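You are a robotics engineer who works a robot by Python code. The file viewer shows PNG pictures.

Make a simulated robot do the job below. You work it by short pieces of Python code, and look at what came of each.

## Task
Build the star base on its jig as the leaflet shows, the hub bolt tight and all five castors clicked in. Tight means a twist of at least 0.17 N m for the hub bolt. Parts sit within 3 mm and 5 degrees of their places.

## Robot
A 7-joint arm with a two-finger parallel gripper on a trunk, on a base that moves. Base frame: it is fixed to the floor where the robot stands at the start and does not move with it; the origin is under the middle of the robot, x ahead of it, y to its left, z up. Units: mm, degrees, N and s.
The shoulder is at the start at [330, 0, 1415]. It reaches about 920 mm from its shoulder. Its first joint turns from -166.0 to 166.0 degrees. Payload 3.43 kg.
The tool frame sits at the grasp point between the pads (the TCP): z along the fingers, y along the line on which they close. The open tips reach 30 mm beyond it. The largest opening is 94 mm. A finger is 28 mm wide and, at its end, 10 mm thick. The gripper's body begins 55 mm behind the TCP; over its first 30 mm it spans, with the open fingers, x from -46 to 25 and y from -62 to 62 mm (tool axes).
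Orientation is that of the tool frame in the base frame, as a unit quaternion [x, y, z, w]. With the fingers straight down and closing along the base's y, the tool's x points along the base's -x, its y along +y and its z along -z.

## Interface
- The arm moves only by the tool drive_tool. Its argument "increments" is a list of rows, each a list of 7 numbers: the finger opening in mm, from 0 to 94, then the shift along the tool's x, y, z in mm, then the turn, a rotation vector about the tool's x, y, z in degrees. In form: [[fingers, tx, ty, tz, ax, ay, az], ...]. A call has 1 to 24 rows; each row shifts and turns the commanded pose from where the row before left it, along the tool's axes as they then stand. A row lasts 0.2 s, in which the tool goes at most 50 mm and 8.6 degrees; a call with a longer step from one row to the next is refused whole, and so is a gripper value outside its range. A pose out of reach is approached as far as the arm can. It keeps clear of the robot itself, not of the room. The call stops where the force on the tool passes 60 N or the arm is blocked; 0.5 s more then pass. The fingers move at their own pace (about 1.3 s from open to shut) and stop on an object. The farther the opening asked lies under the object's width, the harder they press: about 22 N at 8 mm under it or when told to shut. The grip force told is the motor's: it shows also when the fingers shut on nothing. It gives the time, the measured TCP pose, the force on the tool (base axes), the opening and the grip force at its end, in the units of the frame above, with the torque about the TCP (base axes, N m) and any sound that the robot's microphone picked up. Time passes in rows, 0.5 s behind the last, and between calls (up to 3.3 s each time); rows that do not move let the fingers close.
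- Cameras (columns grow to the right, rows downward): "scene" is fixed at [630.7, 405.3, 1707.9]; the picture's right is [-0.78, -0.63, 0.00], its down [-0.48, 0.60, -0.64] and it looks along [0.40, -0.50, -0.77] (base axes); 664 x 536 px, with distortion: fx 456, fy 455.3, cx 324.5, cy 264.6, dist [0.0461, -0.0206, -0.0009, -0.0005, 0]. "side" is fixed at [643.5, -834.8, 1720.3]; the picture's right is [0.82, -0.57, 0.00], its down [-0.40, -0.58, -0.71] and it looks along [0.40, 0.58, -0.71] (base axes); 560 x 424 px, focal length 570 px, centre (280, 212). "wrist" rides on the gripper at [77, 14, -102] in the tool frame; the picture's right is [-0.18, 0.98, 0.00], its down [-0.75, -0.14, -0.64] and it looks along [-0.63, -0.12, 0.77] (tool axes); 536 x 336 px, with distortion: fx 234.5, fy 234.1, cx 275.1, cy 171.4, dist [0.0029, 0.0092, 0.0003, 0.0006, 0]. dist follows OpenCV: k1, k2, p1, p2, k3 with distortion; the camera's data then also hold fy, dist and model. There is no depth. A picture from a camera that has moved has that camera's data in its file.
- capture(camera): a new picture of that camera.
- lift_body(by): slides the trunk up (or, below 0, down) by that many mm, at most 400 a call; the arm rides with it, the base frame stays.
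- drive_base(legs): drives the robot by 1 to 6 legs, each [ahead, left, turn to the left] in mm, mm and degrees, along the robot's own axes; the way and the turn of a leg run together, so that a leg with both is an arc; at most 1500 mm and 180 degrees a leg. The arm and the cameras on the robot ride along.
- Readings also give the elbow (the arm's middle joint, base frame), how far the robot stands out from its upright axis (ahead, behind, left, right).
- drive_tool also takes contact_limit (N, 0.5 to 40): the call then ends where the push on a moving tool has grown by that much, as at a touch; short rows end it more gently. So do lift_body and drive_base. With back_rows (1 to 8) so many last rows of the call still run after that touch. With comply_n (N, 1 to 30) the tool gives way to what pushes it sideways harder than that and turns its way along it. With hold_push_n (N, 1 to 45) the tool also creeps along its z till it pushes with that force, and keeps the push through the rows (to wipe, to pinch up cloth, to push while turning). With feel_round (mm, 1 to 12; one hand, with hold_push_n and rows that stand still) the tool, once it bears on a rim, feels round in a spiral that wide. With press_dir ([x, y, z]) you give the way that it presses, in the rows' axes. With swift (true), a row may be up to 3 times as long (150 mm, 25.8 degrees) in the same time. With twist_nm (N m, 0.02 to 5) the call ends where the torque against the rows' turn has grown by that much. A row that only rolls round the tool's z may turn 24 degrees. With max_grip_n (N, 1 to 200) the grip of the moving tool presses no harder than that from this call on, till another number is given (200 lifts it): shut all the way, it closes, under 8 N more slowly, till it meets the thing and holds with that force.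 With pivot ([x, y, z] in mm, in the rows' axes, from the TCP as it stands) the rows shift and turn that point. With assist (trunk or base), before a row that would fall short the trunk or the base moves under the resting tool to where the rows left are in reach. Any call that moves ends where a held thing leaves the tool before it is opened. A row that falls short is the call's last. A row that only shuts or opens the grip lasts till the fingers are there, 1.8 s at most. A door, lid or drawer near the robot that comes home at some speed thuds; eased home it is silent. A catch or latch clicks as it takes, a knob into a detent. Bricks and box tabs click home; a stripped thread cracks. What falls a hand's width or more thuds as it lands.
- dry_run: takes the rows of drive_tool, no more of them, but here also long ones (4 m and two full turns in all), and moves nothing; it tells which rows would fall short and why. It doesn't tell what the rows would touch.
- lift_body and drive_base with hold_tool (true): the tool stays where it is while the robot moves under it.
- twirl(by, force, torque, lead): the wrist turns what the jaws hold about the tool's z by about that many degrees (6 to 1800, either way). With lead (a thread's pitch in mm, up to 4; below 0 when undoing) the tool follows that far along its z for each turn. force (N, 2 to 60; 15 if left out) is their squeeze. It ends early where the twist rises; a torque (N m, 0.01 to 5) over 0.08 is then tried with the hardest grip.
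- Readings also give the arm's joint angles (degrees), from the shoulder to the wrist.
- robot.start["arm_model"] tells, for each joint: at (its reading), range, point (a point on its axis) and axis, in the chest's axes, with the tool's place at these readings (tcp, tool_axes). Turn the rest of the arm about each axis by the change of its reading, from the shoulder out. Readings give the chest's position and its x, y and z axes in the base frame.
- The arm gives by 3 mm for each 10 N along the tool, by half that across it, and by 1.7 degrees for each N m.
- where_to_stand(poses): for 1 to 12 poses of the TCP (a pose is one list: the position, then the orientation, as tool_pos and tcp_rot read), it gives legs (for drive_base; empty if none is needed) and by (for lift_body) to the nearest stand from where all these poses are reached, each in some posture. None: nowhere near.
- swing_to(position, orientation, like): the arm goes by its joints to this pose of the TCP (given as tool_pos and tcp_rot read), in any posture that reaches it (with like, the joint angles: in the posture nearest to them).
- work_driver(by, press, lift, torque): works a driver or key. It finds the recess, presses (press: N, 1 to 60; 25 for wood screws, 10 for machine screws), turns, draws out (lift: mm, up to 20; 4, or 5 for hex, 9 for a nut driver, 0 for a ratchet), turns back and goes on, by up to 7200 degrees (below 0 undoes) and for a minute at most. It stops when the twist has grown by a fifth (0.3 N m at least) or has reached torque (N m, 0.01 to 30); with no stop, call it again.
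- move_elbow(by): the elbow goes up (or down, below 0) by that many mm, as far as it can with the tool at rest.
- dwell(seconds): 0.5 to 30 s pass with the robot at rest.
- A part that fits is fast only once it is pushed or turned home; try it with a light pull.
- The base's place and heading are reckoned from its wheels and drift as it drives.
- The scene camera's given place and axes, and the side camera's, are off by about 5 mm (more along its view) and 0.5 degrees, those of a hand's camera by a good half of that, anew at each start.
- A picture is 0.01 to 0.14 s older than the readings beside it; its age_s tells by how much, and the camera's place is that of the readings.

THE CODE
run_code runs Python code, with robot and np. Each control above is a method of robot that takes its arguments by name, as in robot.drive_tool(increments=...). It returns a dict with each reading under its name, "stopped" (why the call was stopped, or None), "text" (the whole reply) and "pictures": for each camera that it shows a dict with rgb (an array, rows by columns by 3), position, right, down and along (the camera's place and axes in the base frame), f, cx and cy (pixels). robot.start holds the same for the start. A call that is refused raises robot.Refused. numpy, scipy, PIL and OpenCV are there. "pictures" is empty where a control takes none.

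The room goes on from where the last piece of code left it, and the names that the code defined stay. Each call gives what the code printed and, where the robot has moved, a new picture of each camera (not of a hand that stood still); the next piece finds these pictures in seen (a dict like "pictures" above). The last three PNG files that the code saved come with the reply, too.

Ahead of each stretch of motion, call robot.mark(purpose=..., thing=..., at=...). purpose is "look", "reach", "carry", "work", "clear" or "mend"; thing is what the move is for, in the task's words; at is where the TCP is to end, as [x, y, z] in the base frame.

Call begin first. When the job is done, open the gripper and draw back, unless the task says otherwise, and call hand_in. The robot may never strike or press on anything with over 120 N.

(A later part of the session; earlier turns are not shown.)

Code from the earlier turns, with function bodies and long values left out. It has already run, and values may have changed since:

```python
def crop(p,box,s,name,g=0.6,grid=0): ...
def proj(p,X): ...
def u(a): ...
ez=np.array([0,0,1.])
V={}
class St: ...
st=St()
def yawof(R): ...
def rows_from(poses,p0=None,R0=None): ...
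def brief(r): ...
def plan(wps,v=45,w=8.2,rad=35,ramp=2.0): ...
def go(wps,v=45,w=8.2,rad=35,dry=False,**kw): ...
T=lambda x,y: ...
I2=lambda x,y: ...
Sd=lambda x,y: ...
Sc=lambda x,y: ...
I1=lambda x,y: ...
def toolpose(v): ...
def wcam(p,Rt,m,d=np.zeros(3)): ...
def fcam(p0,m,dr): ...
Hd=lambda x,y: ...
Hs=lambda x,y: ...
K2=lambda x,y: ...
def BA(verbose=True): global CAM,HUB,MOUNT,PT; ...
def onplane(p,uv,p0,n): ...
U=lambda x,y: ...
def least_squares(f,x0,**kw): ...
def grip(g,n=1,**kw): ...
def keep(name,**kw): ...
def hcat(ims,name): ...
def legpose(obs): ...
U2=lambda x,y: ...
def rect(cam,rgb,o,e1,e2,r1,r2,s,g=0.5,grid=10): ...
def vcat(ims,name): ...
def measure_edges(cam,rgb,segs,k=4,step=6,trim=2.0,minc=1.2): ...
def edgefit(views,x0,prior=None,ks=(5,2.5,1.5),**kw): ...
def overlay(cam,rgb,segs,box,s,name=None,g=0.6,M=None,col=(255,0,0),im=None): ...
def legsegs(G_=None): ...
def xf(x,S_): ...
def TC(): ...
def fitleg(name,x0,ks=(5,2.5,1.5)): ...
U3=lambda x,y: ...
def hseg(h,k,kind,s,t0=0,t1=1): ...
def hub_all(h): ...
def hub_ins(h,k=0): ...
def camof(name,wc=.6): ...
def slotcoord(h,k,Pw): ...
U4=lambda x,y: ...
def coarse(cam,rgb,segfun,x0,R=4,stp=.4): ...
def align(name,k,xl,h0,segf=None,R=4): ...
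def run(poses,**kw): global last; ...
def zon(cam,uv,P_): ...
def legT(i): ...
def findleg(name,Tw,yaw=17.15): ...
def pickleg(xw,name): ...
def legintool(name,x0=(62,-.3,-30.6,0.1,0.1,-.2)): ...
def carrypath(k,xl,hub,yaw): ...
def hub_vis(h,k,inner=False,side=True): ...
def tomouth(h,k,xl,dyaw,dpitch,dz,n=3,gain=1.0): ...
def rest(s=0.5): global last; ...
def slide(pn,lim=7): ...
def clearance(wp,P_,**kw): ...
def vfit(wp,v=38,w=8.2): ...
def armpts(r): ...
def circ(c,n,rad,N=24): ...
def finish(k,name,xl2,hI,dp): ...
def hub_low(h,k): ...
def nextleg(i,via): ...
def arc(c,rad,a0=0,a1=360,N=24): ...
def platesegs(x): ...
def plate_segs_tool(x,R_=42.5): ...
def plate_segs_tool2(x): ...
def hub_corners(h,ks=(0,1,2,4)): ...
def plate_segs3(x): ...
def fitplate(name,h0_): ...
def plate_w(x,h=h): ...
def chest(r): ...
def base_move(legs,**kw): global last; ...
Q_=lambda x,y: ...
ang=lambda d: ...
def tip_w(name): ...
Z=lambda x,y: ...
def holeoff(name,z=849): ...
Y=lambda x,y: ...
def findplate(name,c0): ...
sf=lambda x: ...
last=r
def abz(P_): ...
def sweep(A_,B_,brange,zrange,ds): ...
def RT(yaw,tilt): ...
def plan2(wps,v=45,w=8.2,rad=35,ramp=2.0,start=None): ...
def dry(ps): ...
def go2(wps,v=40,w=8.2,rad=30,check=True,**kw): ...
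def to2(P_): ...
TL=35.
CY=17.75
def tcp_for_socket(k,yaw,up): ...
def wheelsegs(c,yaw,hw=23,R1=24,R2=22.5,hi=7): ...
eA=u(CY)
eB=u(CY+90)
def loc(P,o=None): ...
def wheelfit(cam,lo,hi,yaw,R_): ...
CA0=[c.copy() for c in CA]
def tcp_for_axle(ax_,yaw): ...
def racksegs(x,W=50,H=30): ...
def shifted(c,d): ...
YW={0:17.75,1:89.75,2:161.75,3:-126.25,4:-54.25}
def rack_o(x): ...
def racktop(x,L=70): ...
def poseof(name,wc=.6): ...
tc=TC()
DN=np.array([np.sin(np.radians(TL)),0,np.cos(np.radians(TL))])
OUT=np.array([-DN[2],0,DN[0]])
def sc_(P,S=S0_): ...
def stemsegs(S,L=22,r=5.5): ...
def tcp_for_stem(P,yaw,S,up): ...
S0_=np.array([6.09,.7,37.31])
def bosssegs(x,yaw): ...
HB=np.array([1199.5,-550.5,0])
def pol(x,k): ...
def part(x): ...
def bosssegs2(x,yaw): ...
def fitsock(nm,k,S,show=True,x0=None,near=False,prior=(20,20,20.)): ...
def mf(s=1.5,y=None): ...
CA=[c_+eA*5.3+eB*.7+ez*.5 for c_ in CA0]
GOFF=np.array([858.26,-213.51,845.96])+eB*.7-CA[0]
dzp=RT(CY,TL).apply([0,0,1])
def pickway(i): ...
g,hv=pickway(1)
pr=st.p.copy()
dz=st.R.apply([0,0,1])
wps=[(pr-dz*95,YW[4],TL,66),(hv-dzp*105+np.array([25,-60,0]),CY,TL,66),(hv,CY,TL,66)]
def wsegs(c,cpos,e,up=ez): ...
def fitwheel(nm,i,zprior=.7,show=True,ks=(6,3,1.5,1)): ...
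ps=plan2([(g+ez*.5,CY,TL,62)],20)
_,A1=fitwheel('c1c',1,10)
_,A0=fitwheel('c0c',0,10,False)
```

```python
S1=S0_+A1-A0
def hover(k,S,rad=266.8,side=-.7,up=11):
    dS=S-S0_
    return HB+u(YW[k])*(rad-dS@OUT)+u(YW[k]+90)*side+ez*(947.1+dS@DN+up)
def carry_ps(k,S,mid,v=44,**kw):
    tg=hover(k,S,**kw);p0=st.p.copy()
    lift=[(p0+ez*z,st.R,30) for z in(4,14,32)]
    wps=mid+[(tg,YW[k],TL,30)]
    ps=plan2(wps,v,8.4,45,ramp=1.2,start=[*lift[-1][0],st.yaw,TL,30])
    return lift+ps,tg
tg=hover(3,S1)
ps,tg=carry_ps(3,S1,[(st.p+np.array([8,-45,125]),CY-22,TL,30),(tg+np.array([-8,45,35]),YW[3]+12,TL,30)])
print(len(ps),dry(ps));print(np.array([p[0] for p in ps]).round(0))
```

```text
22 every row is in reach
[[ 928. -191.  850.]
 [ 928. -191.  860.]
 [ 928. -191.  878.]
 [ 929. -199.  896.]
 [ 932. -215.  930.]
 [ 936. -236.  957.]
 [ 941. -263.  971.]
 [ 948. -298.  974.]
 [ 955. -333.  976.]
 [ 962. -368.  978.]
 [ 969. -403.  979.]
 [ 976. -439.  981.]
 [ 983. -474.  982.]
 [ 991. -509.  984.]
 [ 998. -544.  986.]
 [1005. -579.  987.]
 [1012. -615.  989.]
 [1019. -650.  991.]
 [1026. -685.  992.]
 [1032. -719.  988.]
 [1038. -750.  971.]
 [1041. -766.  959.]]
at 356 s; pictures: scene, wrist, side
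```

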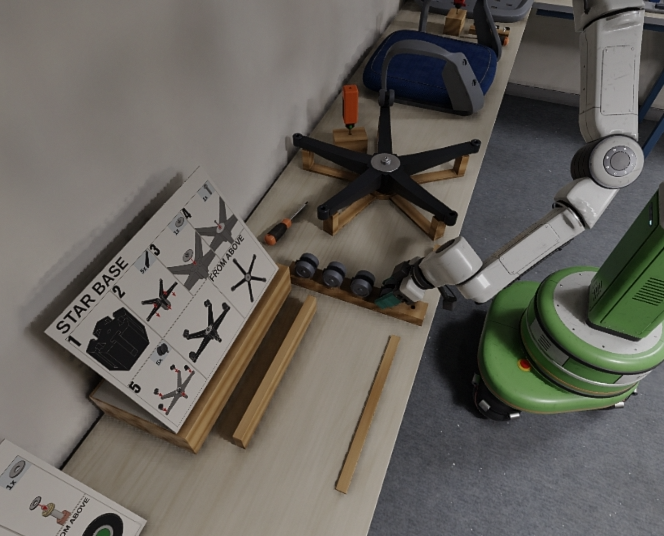

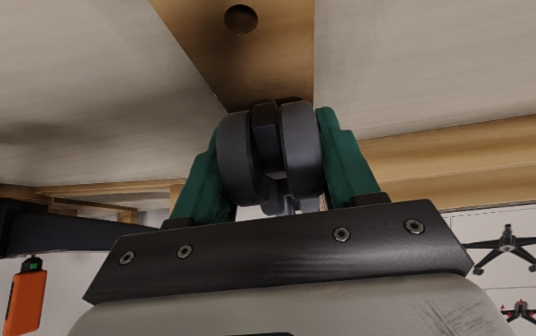

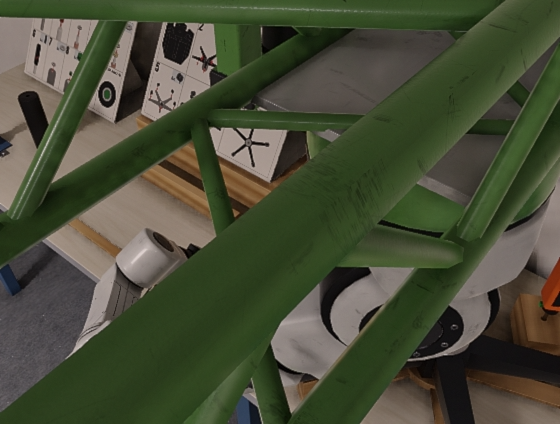

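```python
def carry_ps(k,S,mid,v=44,**kw):
    tg=hover(k,S,**kw);p0=st.p.copy()
    lift=[(p0+ez*z,st.R,30) for z in(4,14,30,52)]
    wps=mid+[(tg,YW[k],TL,30)]
    ps=plan2(wps,v,8.4,45,ramp=1.6,start=[*lift[-1][0],st.yaw,TL,30])
    return lift+ps,tg
ps,tg=carry_ps(3,S1,[(st.p+np.array([8,-45,125]),CY-22,TL,30),(tg+np.array([-8,45,35]),YW[3]+12,TL,30)])
t_=dry(ps);print(len(ps),t_);assert t_.startswith('every') and len(ps)<=24
robot.mark(purpose='carry',thing='second castor',at=(tg-ez*32).round(0).tolist())
r=run(ps);st.yaw=YW[3]
keep('s3a',cams=('wrist','scene'));x,d=fitsock('s3a',3,S1)
```

```text
23 every row is in reach
t 361.0 stop None | pos [1036.9, -766.2, 959.4] cmd [1040.89 -765.64  958.81] yaw -126.62 zax [-19.11 -26.66] | F [0.1, 0.2, -1.7] T [0.0, 0.0, 0.01] | w 50.7 22.3 | q [-80.8, 43.3, 127.5, 118.3, -67.9, -87.2, 89.0] elb [869.9, -438.6, 1129.9] ch [868.7, -680.0, 1415.3]
   >> joints allow a turn about the tool's z of: [90.0, -280.0]
socket [284.89   0.67 888.46] res 0.08 | socket-tip: out 0.37 side 1.65 z -14.02
at 361 s; pictures: scene, wrist, side, a.png
```

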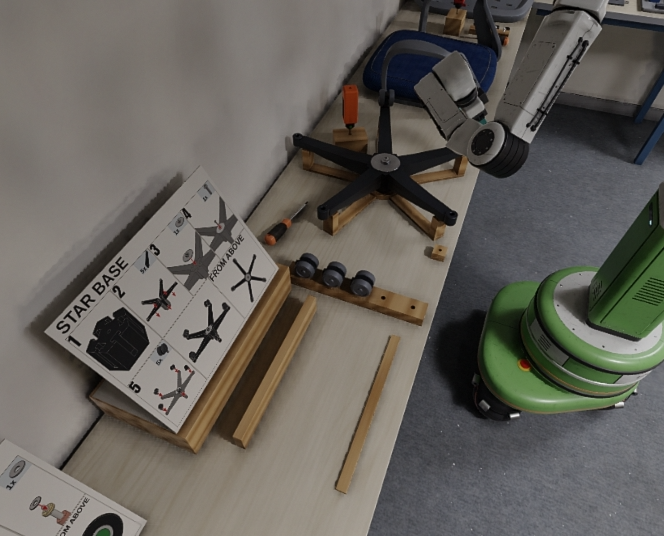

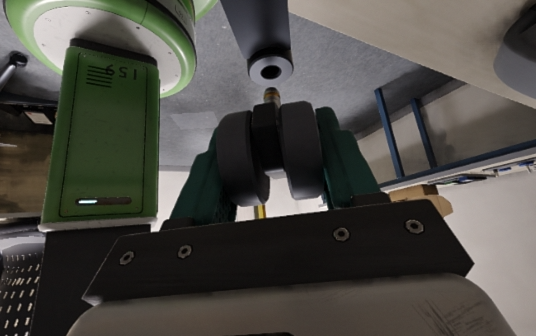

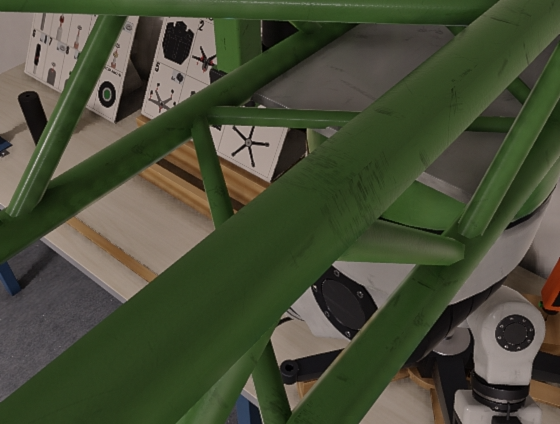

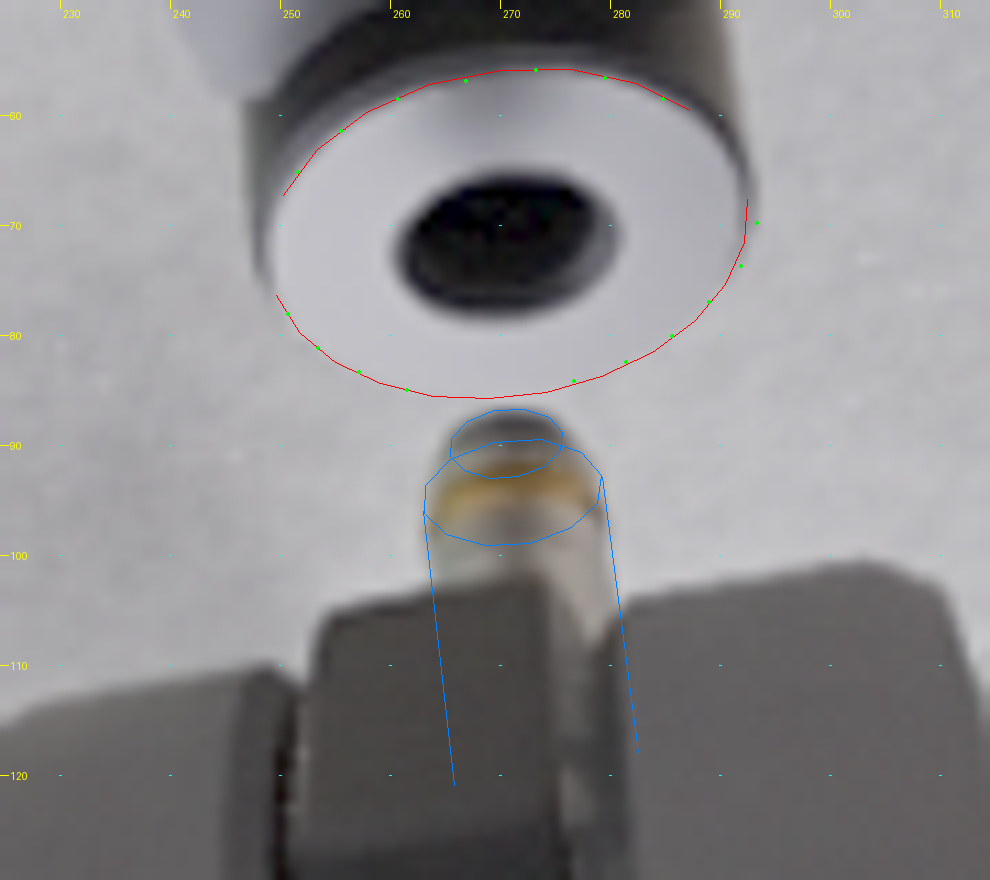

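```python
rest(.5);keep('s3a',cams=('wrist',))
def fithole(nm,k,S,ZT=891.05,x0=None,show=True,ks=(4,2,1.2),a0=0,a1=360,rp=1.):
    c_=camof(nm,0);rg_=V[nm]['wrist']['rgb'];y=YW[k]
    p,R=poseof(nm,0);R=poseof(nm)[1];c_=wcam(p,R.as_matrix(),MOUNT)
    f_=lambda x:HB+u(y)*x[0]+u(y+90)*x[1]+ez*ZT
    sf_=lambda x:arc(f_(x),x[2],y+a0,y+a1,max(3,int((a1-a0)/24)))
    x,m,sd,Ms=edgefit([(c_,rg_,sf_)],[283,0,6.9] if x0 is None else x0,prior=np.array([20,20,rp]),ks=ks,step=3,trim=.2,minc=.6)
    tip=p+R.apply(S+DN*22);d=f_(x)-tip
    print(nm,'hole',x,'res %.2f'%m,'| hole-tip: out %.2f side %.2f z %.2f'%(d@u(y),d@u(y+90),d[2]))
    if show:
        im=overlay(c_,rg_,sf_(x)+arc(f_(x)-ez,15.2),(225,40,315,120),11,None,g=.45,M=Ms[0]);overlay(tc,rg_,stemsegs(S),(225,40,315,120),11,show if isinstance(show,str) else 'a.png',im=im,col=(0,128,255))
    return x,d
fithole('s4a',4,S0_,x0=[283,-1.5,6.9],show='b.png',ks=(1.5,1),rp=.05)
fithole('s4b',4,S0_,x0=[283,-1.5,6.9],show=False,ks=(1.5,1),rp=.05)
xh,d=fithole('s3a',3,S1)
```

```text
t 361.5 stop None | pos [1038.2, -765.5, 960.6] cmd [1040.89 -765.64  958.81] yaw -126.22 zax [-19.22 -26.8 ] | F [-0.3, -0.15, -0.86] T [0.01, 0.01, 0.0] | w 50.7 22.3 | q [-80.7, 43.3, 127.3, 118.3, -68.1, -87.4, 88.9] elb [869.9, -438.6, 1129.9] ch [868.7, -680.0, 1415.3]
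s4a hole [283.34  -1.77   6.95] res 0.13 | hole-tip: out 4.15 side -1.23 z -17.86
s4b hole [284.43  -1.61   6.96] res 0.22 | hole-tip: out 3.67 side 0.93 z -8.68
s3a hole [283.48  -0.04   7.05] res 0.03 | hole-tip: out -2.04 side 1.57 z -12.64
at 361 s; pictures: scene, wrist, side, b.png, a.png
```

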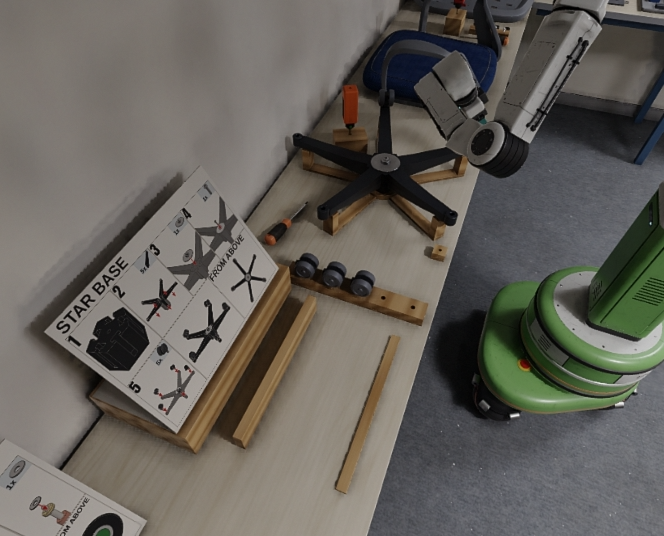

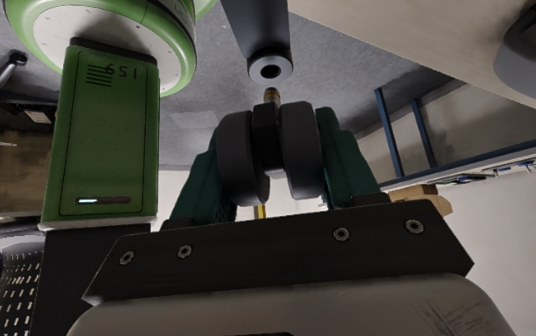

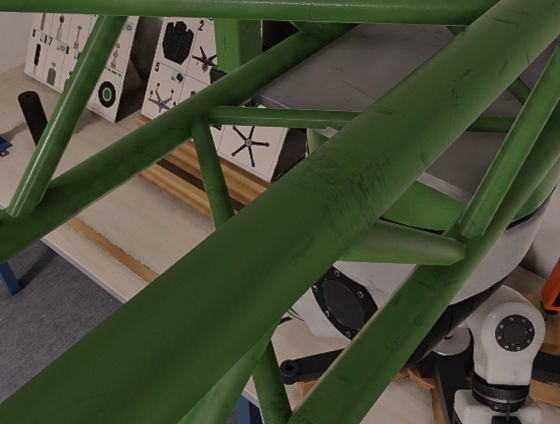

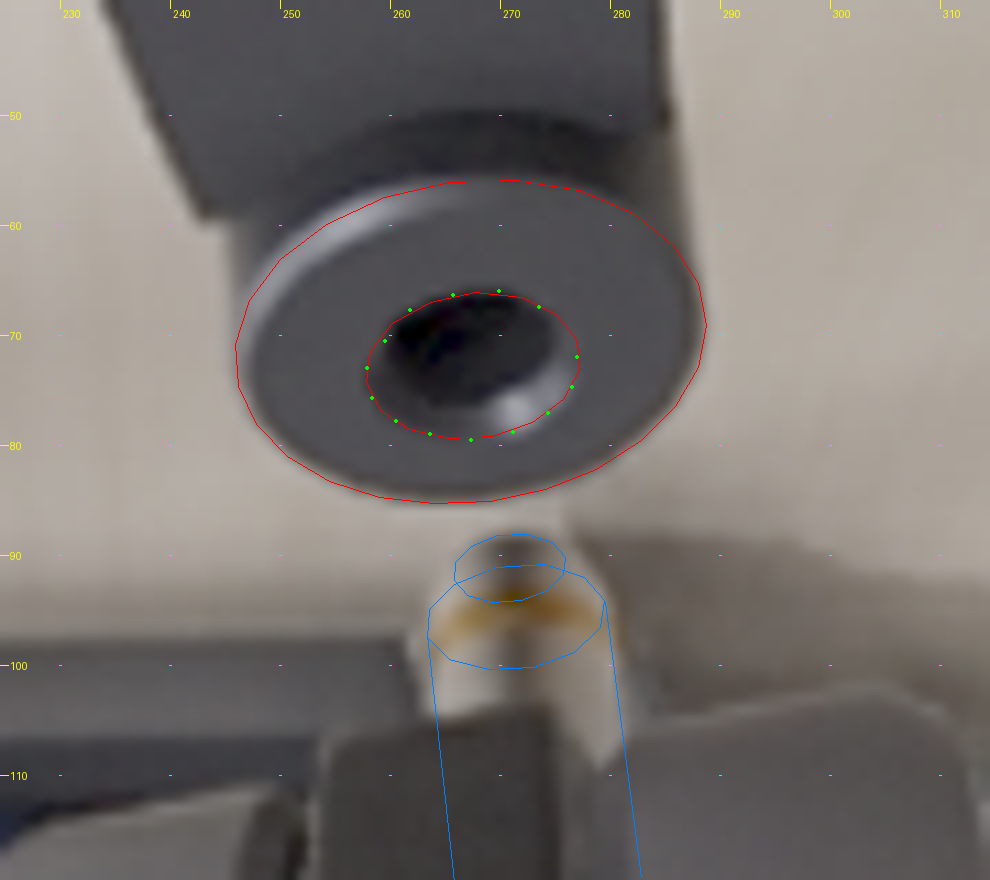

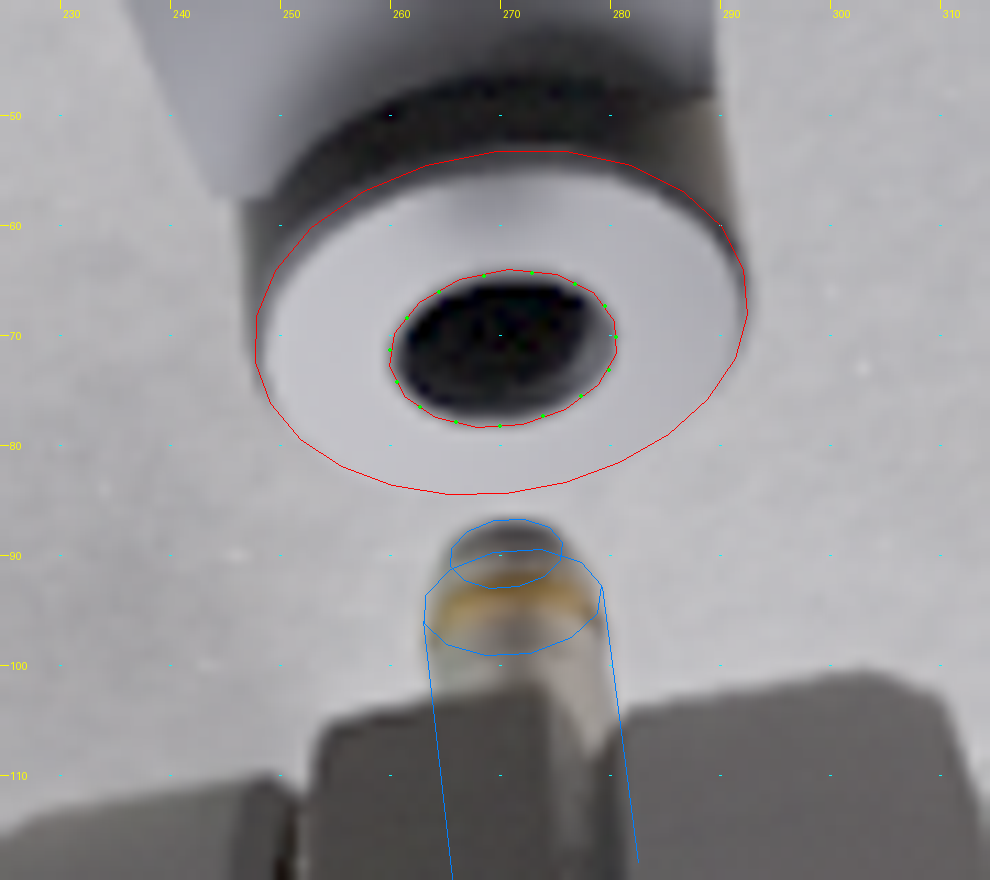

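```python
p0=st.p.copy();dd=d*[.25,.25,0]
run([(p0+dd*.7-ez*4,st.R,30),(p0+dd-ez*8,st.R,30),(p0+dd-ez*8,st.R,30)])
keep('s3b',cams=('wrist',));xh,d=fithole('s3b',3,S1,x0=xh,a0=65,a1=295,rp=.03)
```

```text
t 362.2 stop None | pos [1039.0, -765.8, 951.2] cmd [1041.51 -765.46  950.81] yaw -126.34 zax [-19.25 -26.79] | F [0.2, 1.0, -2.0] T [0.01, 0.0, -0.01] | w 50.7 21.8 | q [-80.5, 43.1, 127.8, 116.7, -67.8, -86.5, 90.0] elb [874.4, -442.4, 1128.6] ch [868.7, -680.0, 1415.3]
   >> joints allow a turn about the tool's z of: [90.0, -280.0]
s3b hole [284.87  -0.57   7.06] res 0.07 | hole-tip: out -0.19 side 0.31 z -4.01
at 362 s; pictures: scene, wrist, side, a.png
```

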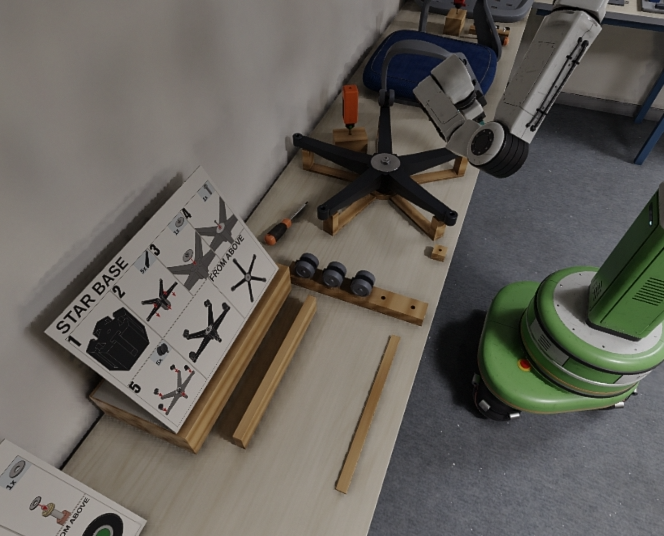

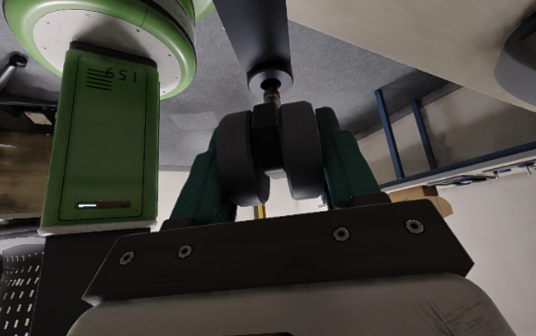

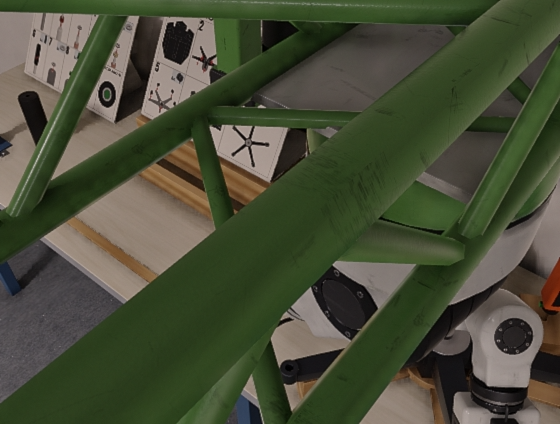

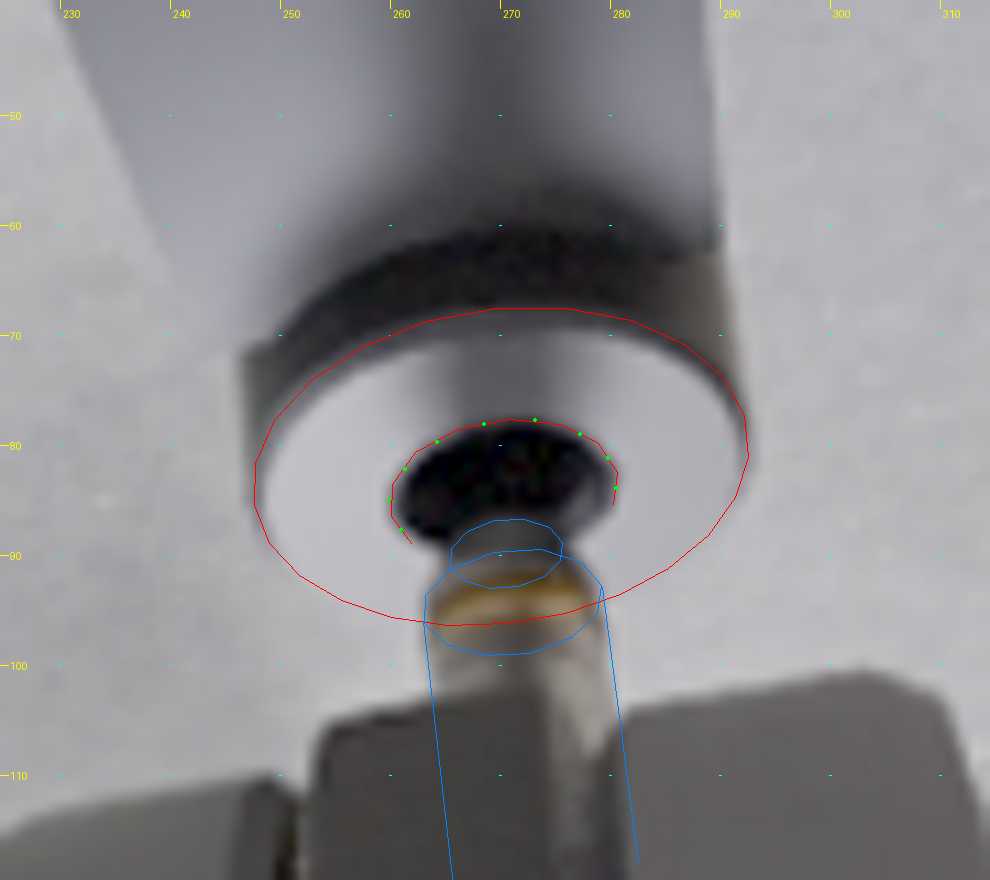

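```python
y=YW[3];p0=st.p.copy()-u(y)*.4+u(y+90)*.15
robot.mark(purpose='work',thing='second castor',at=[round(p0[0]),round(p0[1]),926])
run([(p0-ez*z,st.R,30) for z in(2,4,6,9,13,17,20,22,24,26,28,29)],contact_limit=10)
mf(.5)
keep('s3f',cams=('wrist',));crop(V['s3f']['wrist'],(200,50,350,220),6,'a.png',g=.45,grid=10)
```

```text
t 365.2 stop stopped in row 12: the force on the tool changed by as much as was asked; the commanded pose now lies on the row's line, as far along as the tool got | pos [1040.4, -765.6, 927.3] cmd [1041.86 -765.23  927.3 ] yaw -126.14 zax [-19.03 -26.49] | F [-3.3, -2.8, 1.1] T [0.23, -0.16, 0.05] | w 50.7 21.8 | q [-80.2, 42.7, 129.6, 113.0, -66.7, -83.7, 92.3] elb [870.5, -443.7, 1124.1] ch [868.6, -680.2, 1415.2]
   >> joints allow a turn about the tool's z of: [80.0, -280.0]
   >> heard: snap
   >> stopped in row 12: the force on the tool changed by as much as was asked; the commanded pose now lies on the row's line, as far along as the tool got
t 365.8 stop None | pos [1040.5, -765.6, 927.6] cmd [1041.86 -765.23  927.3 ] yaw -126.07 zax [-19.12 -26.56] | F [-2.69, -2.51, -0.47] T [0.26, -0.09, 0.06] | w 50.5 21.7 | q [-80.2, 42.7, 129.5, 113.0, -66.7, -83.7, 92.3] elb [870.5, -443.7, 1124.1] ch [868.6, -680.1, 1415.3]
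F out 3.61 side -0.69 up -0.47 T out -0.081 side 0.263 z 0.060
at 366 s; pictures: scene, wrist, side, a.png
```

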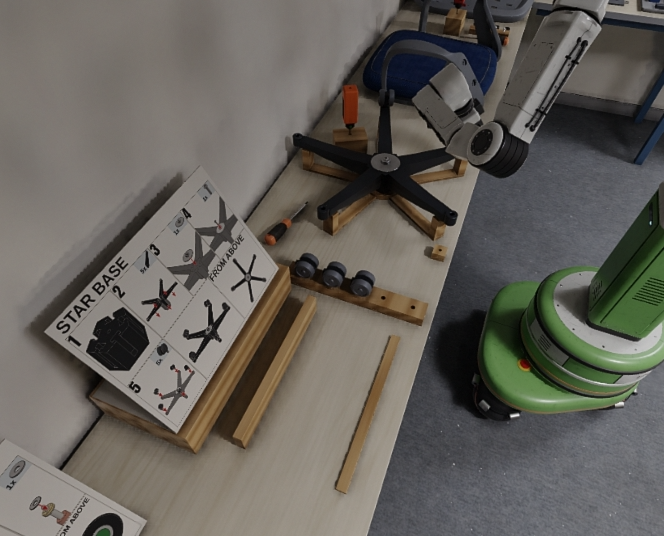

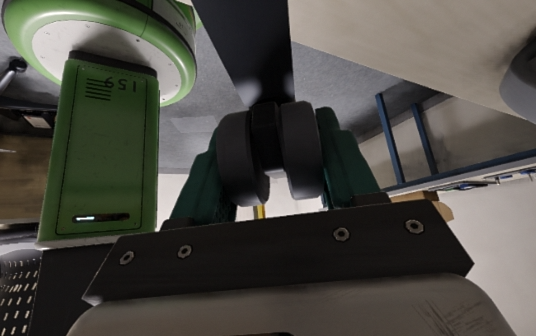

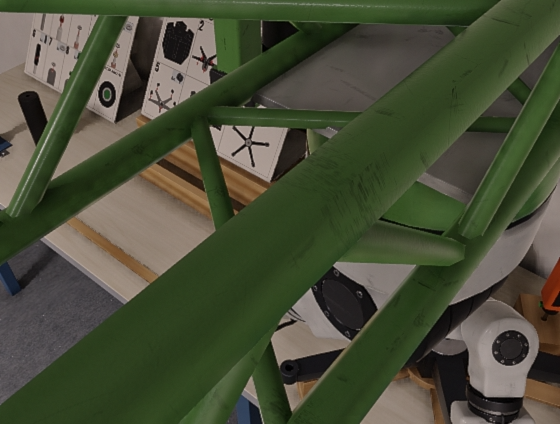

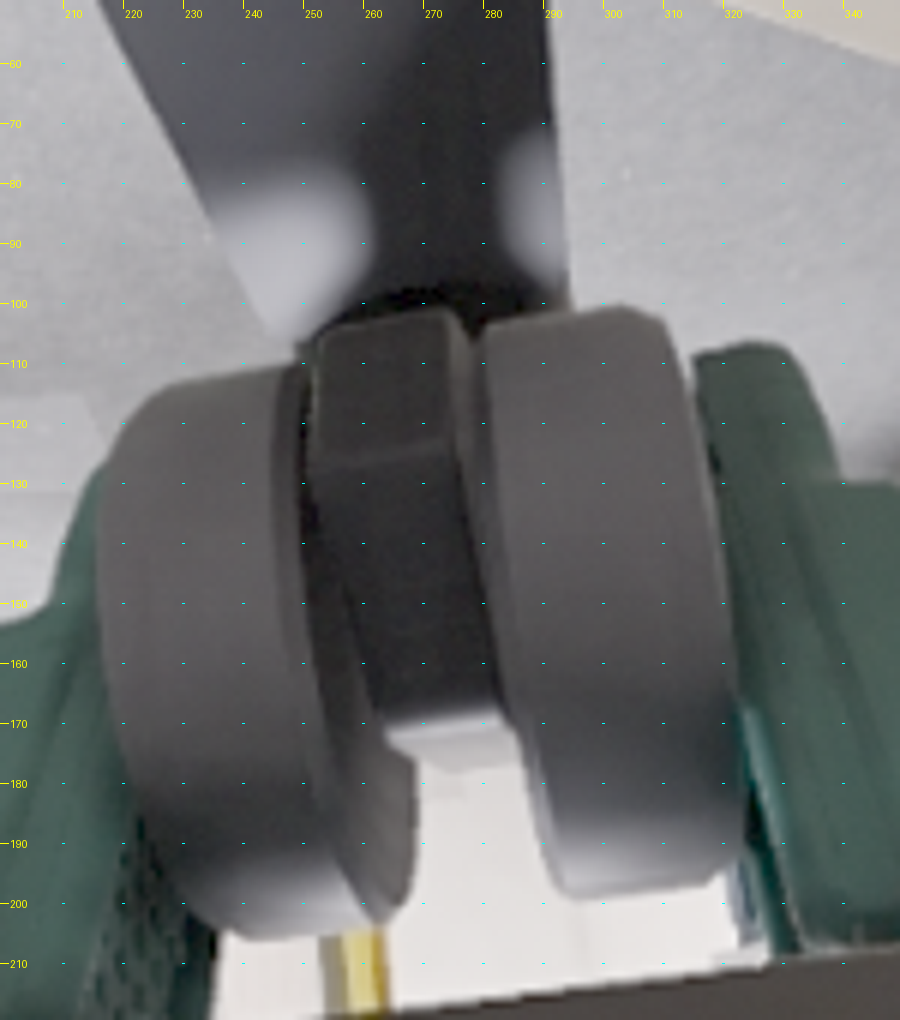

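```python
pr=st.p+u(y)*1.0
run([(pr+ez*2,st.R,30)]+[(pr+ez*3,st.R,30)]*3)
keep('s3p',cams=('wrist',))
hcat([crop(V[n]['wrist'],(225,70,315,130),6.5,None,g=.45,grid=10) for n in('s3f','s3p')],'b.png')
```

```text
t 366.6 stop None | pos [1039.8, -765.8, 928.5] cmd [1041.27 -766.03  930.3 ] yaw -126.07 zax [-19.12 -26.56] | F [-1.55, -1.96, -1.3] T [0.18, -0.02, 0.04] | w 50.5 21.9 | q [-80.2, 42.8, 129.4, 113.3, -66.8, -83.9, 92.0] elb [871.6, -444.3, 1126.4] ch [868.7, -680.0, 1415.3]
   >> joints allow a turn about the tool's z of: [90.0, -280.0]
at 367 s; pictures: scene, wrist, side, b.png
```

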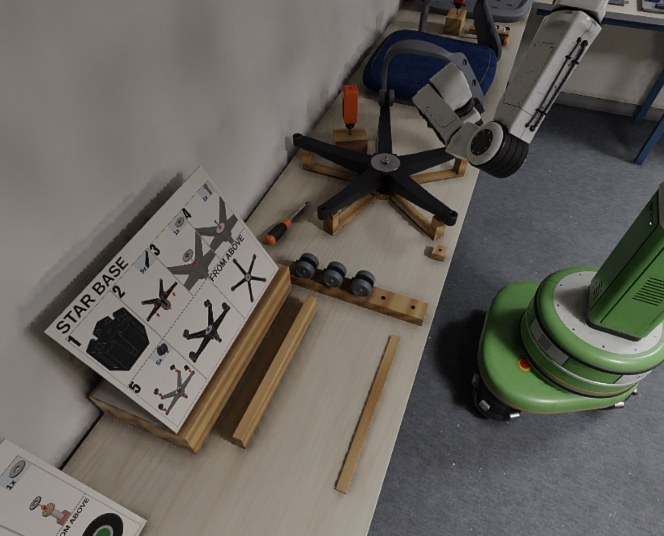

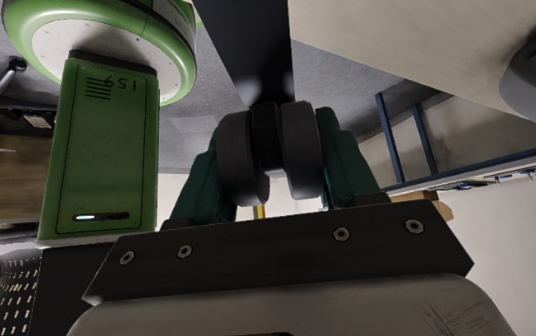

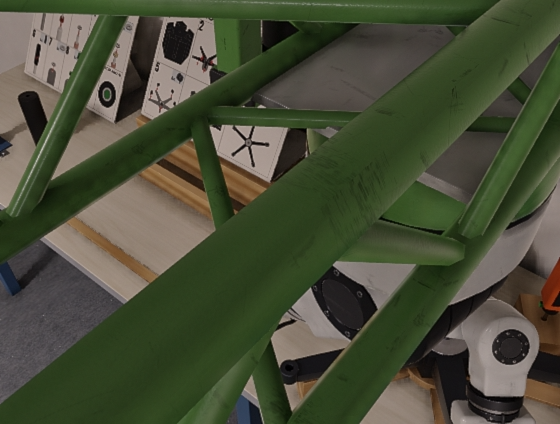

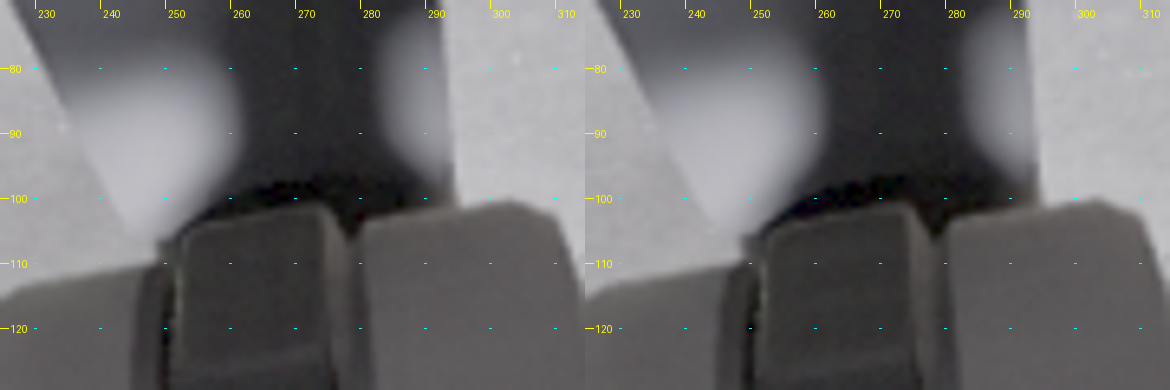

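```python
run([(pr+ez*5.5,st.R,30)]*3)
keep('s3p',cams=('wrist',))
hcat([crop(V[n]['wrist'],(225,70,315,130),6.5,None,g=.45,grid=10) for n in('s3f','s3p')],'b.png')
```

```text
t 367.3 stop None | pos [1041.3, -766.3, 930.7] cmd [1041.27 -766.03  932.8 ] yaw -126.30 zax [-19.31 -26.7 ] | F [-0.73, 1.14, -4.96] T [-0.01, 0.1, -0.02] | w 50.5 21.8 | q [-80.2, 42.8, 129.3, 113.4, -67.3, -84.0, 92.2] elb [868.6, -441.6, 1126.4] ch [868.8, -679.9, 1415.2]
   >> joints allow a turn about the tool's z of: [90.0, -280.0]
at 367 s; pictures: scene, wrist, side, b.png
```

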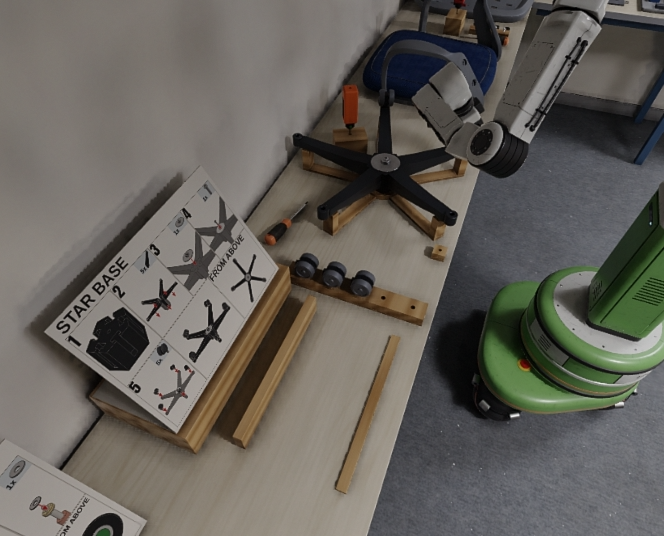

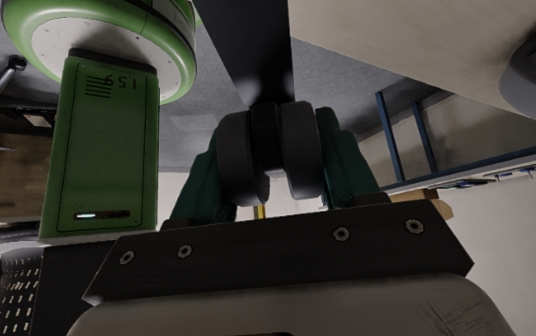

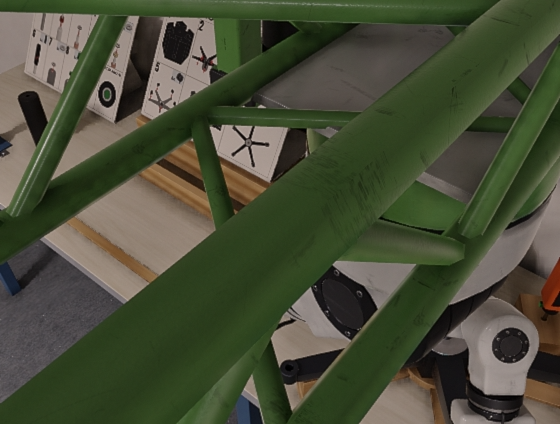

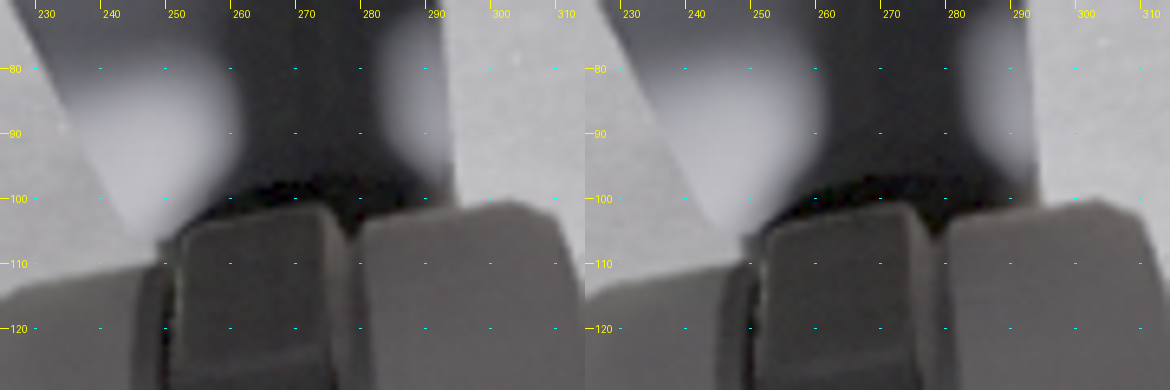

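```python
ORD=['first','second','third','fourth','fifth']
def leave_and_reach(i,k,pr,mid,yawmid):
    g,hv=pickway(i+1);dz=st.R.apply([0,0,1])
    robot.mark(purpose='clear',thing=ORD[i]+' castor',at=(pr-dz*60).round(0).tolist())
    run([((st.p+pr)/2,st.R,30),(pr,st.R,30),(pr,st.R,66)])
    assert last['gripper_width']>62
    back=[(pr-dz*s_,st.R,66) for s_ in(12,38,68)]
    wps=[(pr-dz*100+(mid-pr)*[.06,.06,0],YW[k]+(yawmid-YW[k])*.07,TL,66),(mid,yawmid,TL,66),(hv,CY,TL,66)]
    ps=back+plan2(wps,44,8.4,45,ramp=1.5,start=[*back[-1][0],YW[k],st.tilt,66])
    t_=dry(ps);print(len(ps),t_);assert t_.startswith('every')
    robot.mark(purpose='reach',thing=ORD[i+1]+' castor',at=g.round(0).tolist())
    r=run(ps)
    if not r['stopped']: st.yaw,st.tilt=CY,TL
    keep('c%dh'%(i+1),cams=('wrist','scene'));return fitwheel('c%dh'%(i+1),i+1,10)
g,hv=pickway(2)
xw_,_=leave_and_reach(1,3,pr-ez*.5,hv-dzp*100+np.array([35,-60,0]),CY-12)
```

```text
t 369.0 stop None | pos [1040.4, -768.0, 925.6] cmd [1041.27 -766.03  926.8 ] yaw -126.23 zax [-19.24 -26.56] | F [0.1, -0.5, -0.9] T [0.02, 0.01, -0.05] | w 65.3 0.1 | q [-80.2, 42.8, 129.6, 112.8, -67.0, -83.5, 92.5] elb [871.7, -442.6, 1132.4] ch [868.7, -680.0, 1415.3]
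   >> joints allow a turn about the tool's z of: [80.0, -280.0]
23 every row is in reach
t 374.1 stop None | pos [964.0, -178.8, 893.2] cmd [ 965.11 -178.66  895.11] yaw 17.94 zax [31.22  9.77] | F [-0.2, 0.1, -0.4] T [0.04, -0.01, 0.0] | w 65.3 0.1 | q [-124.4, 46.9, 96.4, 68.7, -82.2, -49.6, 61.3] elb [680.9, -480.6, 1157.4] ch [868.5, -680.0, 1414.9]
   >> joints allow a turn about the tool's z of: [110.0, -240.0]
c2h axle offset [ 0.37 -0.53  2.28] res 0.13 [0.18 0.04 0.11] in tool (out,y,down) [32.03 -0.33 51.94]
at 374 s; pictures: scene, wrist, side, a.png
```

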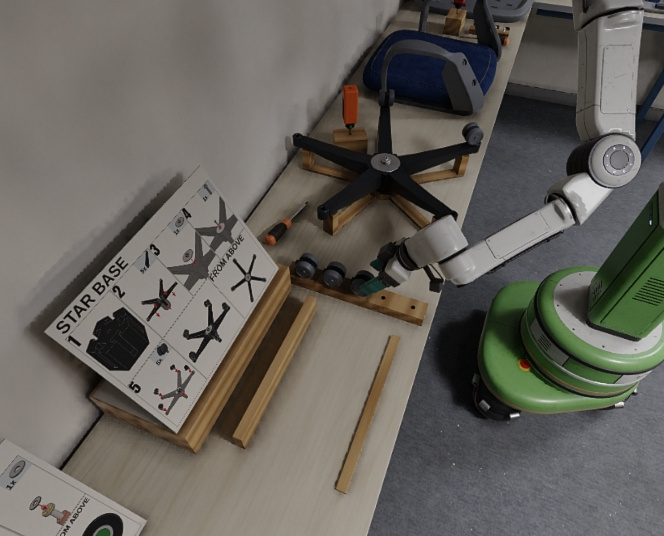

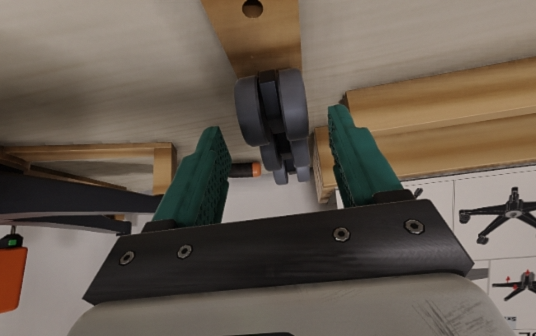

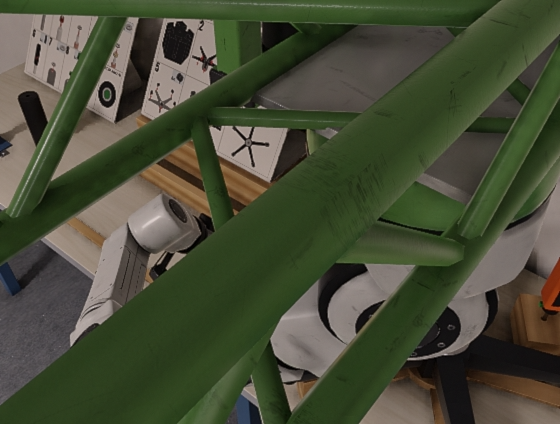

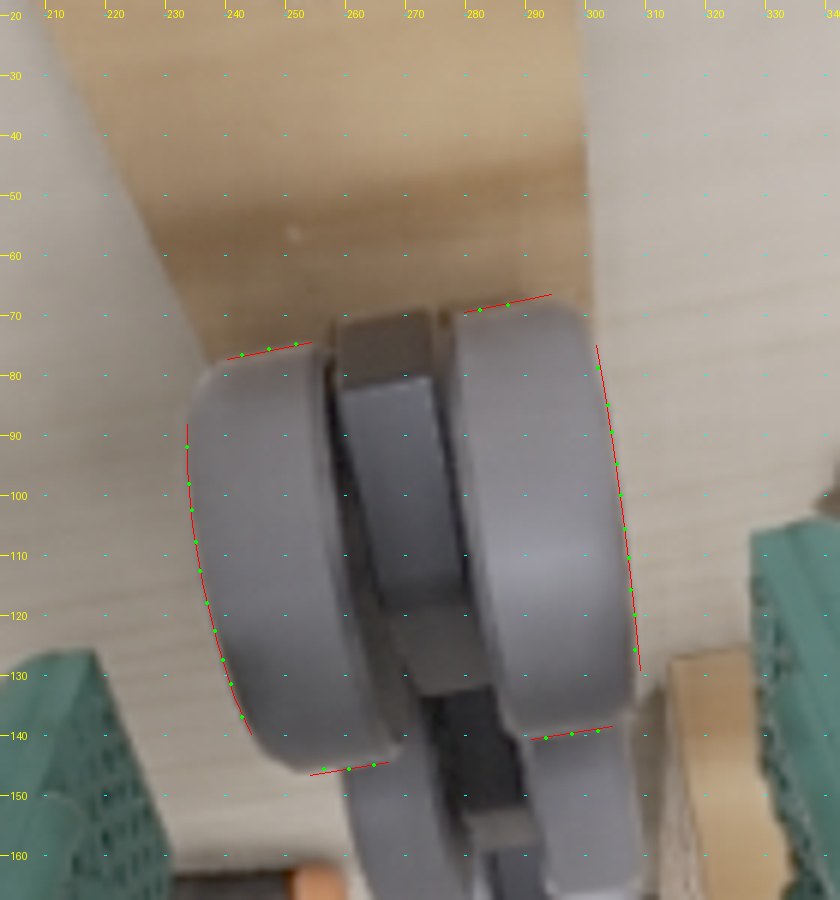

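```python
def take(i,xw_,op=62):
    g,_=pickway(i);g=g+eA*(xw_[0]+.9)+eB*(xw_[1]-.2)+ez*.5
    ps=plan2([(g,CY,TL,op)],20)
    run(ps+[(ps[-1][0],ps[-1][1],30)])
    keep('c%dc'%i,cams=('wrist',));_,A=fitwheel('c%dc'%i,i,10);return S0_+A-A0
S2=take(2,xw_)
TI=33.3
def hover(k,S,rad=283.6,side=-.6,up=12):
    return HB+u(YW[k])*rad+u(YW[k]+90)*side+ez*(891.05+up)-RT(YW[k],TI).apply(S+DN*22)
def carry_ps(k,S,mid,v=44,**kw):
    tg=hover(k,S,**kw);p0=st.p.copy()
    lift=[(p0+ez*z,st.R,30) for z in(4,14,30,52)]
    ps=plan2(mid+[(tg+ez*3,YW[k],TI,30)],v,8.4,45,ramp=1.8,start=[*lift[-1][0],st.yaw,TL,30])
    return lift+ps+[(tg,ps[-1][1],30)],tg
tg=hover(0,S2)
ps,tg=carry_ps(0,S2,[(st.p+np.array([30,-45,130]),CY,TL,30),(tg+np.array([-65,20,30]),YW[0],TI,30)])
print(len(ps),dry(ps));print(np.array([p[0] for p in ps]).round(0))
```

```text
t 376.3 stop None | pos [998.1, -167.5, 842.8] cmd [ 999.32 -168.47  846.46] yaw 17.81 zax [31.23  9.74] | F [0.6, -0.8, 0.1] T [0.03, 0.03, 0.03] | w 50.5 22.1 | q [-114.4, 43.3, 93.2, 55.9, -85.8, -44.4, 67.9] elb [732.2, -465.5, 1143.6] ch [868.6, -679.9, 1415.2]
   >> joints allow a turn about the tool's z of: [100.0, -240.0]
c2c axle offset [ 0.61 -0.25  2.61] res 0.13 [0.08 0.02 0.04] in tool (out,y,down) [-3.79  0.2   2.67]
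20 every row is in reach
[[ 999. -168.  850.]
 [ 999. -168.  860.]
 [ 999. -168.  876.]
 [ 999. -168.  898.]
 [1005. -176.  912.]
 [1018. -196.  945.]
 [1041. -220.  971.]
 [1076. -244.  978.]
 [1113. -268.  979.]
 [1149. -292.  981.]
 [1185. -315.  982.]
 [1222. -339.  983.]
 [1258. -363.  984.]
 [1294. -387.  986.]
 [1331. -410.  987.]
 [1367. -434.  988.]
 [1405. -453.  982.]
 [1441. -465.  968.]
 [1456. -470.  962.]
 [1456. -470.  959.]]
at 376 s; pictures: scene, wrist, side, a.png
```

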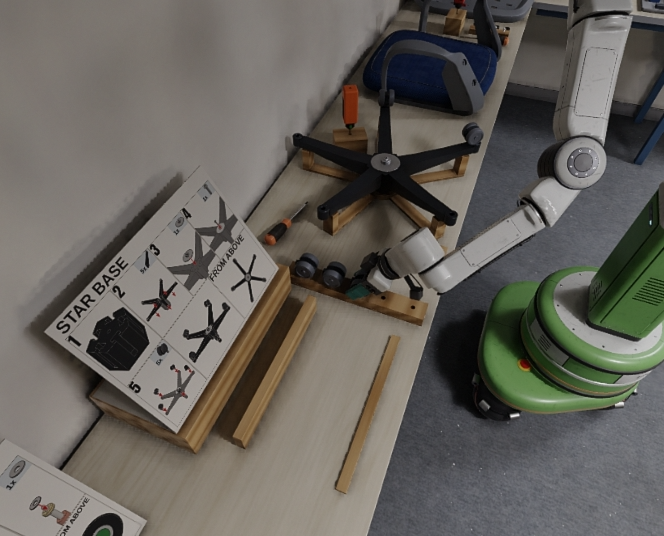

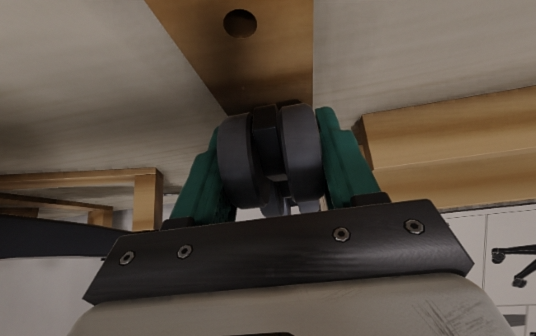

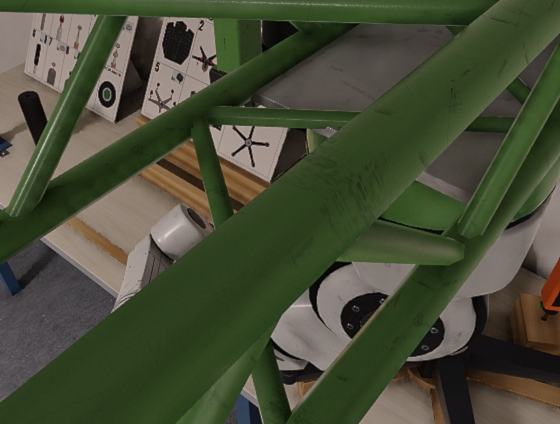

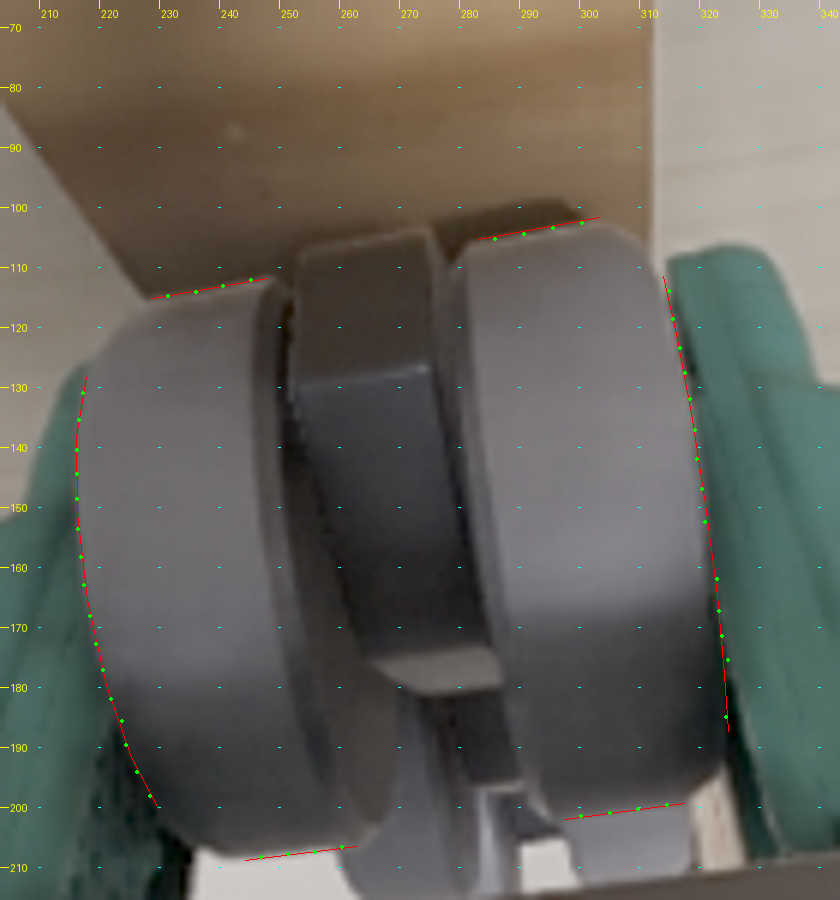

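```python
robot.mark(purpose='carry',thing='third castor',at=(tg-ez*33).round(0).tolist())
r=run(ps);st.yaw,st.tilt=YW[0],TI
keep('s0a',cams=('wrist','scene'));x,d=fitsock('s0a',0,S2,show=False);xh,d=fithole('s0a',0,S2,rp=.05,x0=[283.5,pol(x,0)[1],7.])
```

```text
t 380.8 stop None | pos [1454.8, -470.8, 957.8] cmd [1455.97 -469.77  959.11] yaw 17.85 zax [30.26  9.51] | F [-0.7, 0.3, -1.4] T [-0.03, 0.02, -0.01] | w 50.5 22.0 | q [-47.9, 45.4, 72.6, 75.0, -29.9, -60.1, -24.1] elb [1018.4, -450.2, 1161.8] ch [868.8, -680.0, 1415.0]
   >> joints allow a turn about the tool's z of: [250.0, -180.0]
socket [279.79  -0.28 894.32] res 0.11 | socket-tip: out -3.44 side 0.70 z -8.06
s0a hole [283.04  -1.47   6.94] res 0.16 | hole-tip: out 0.54 side -0.01 z -10.28
at 381 s; pictures: scene, wrist, side, a.png
```

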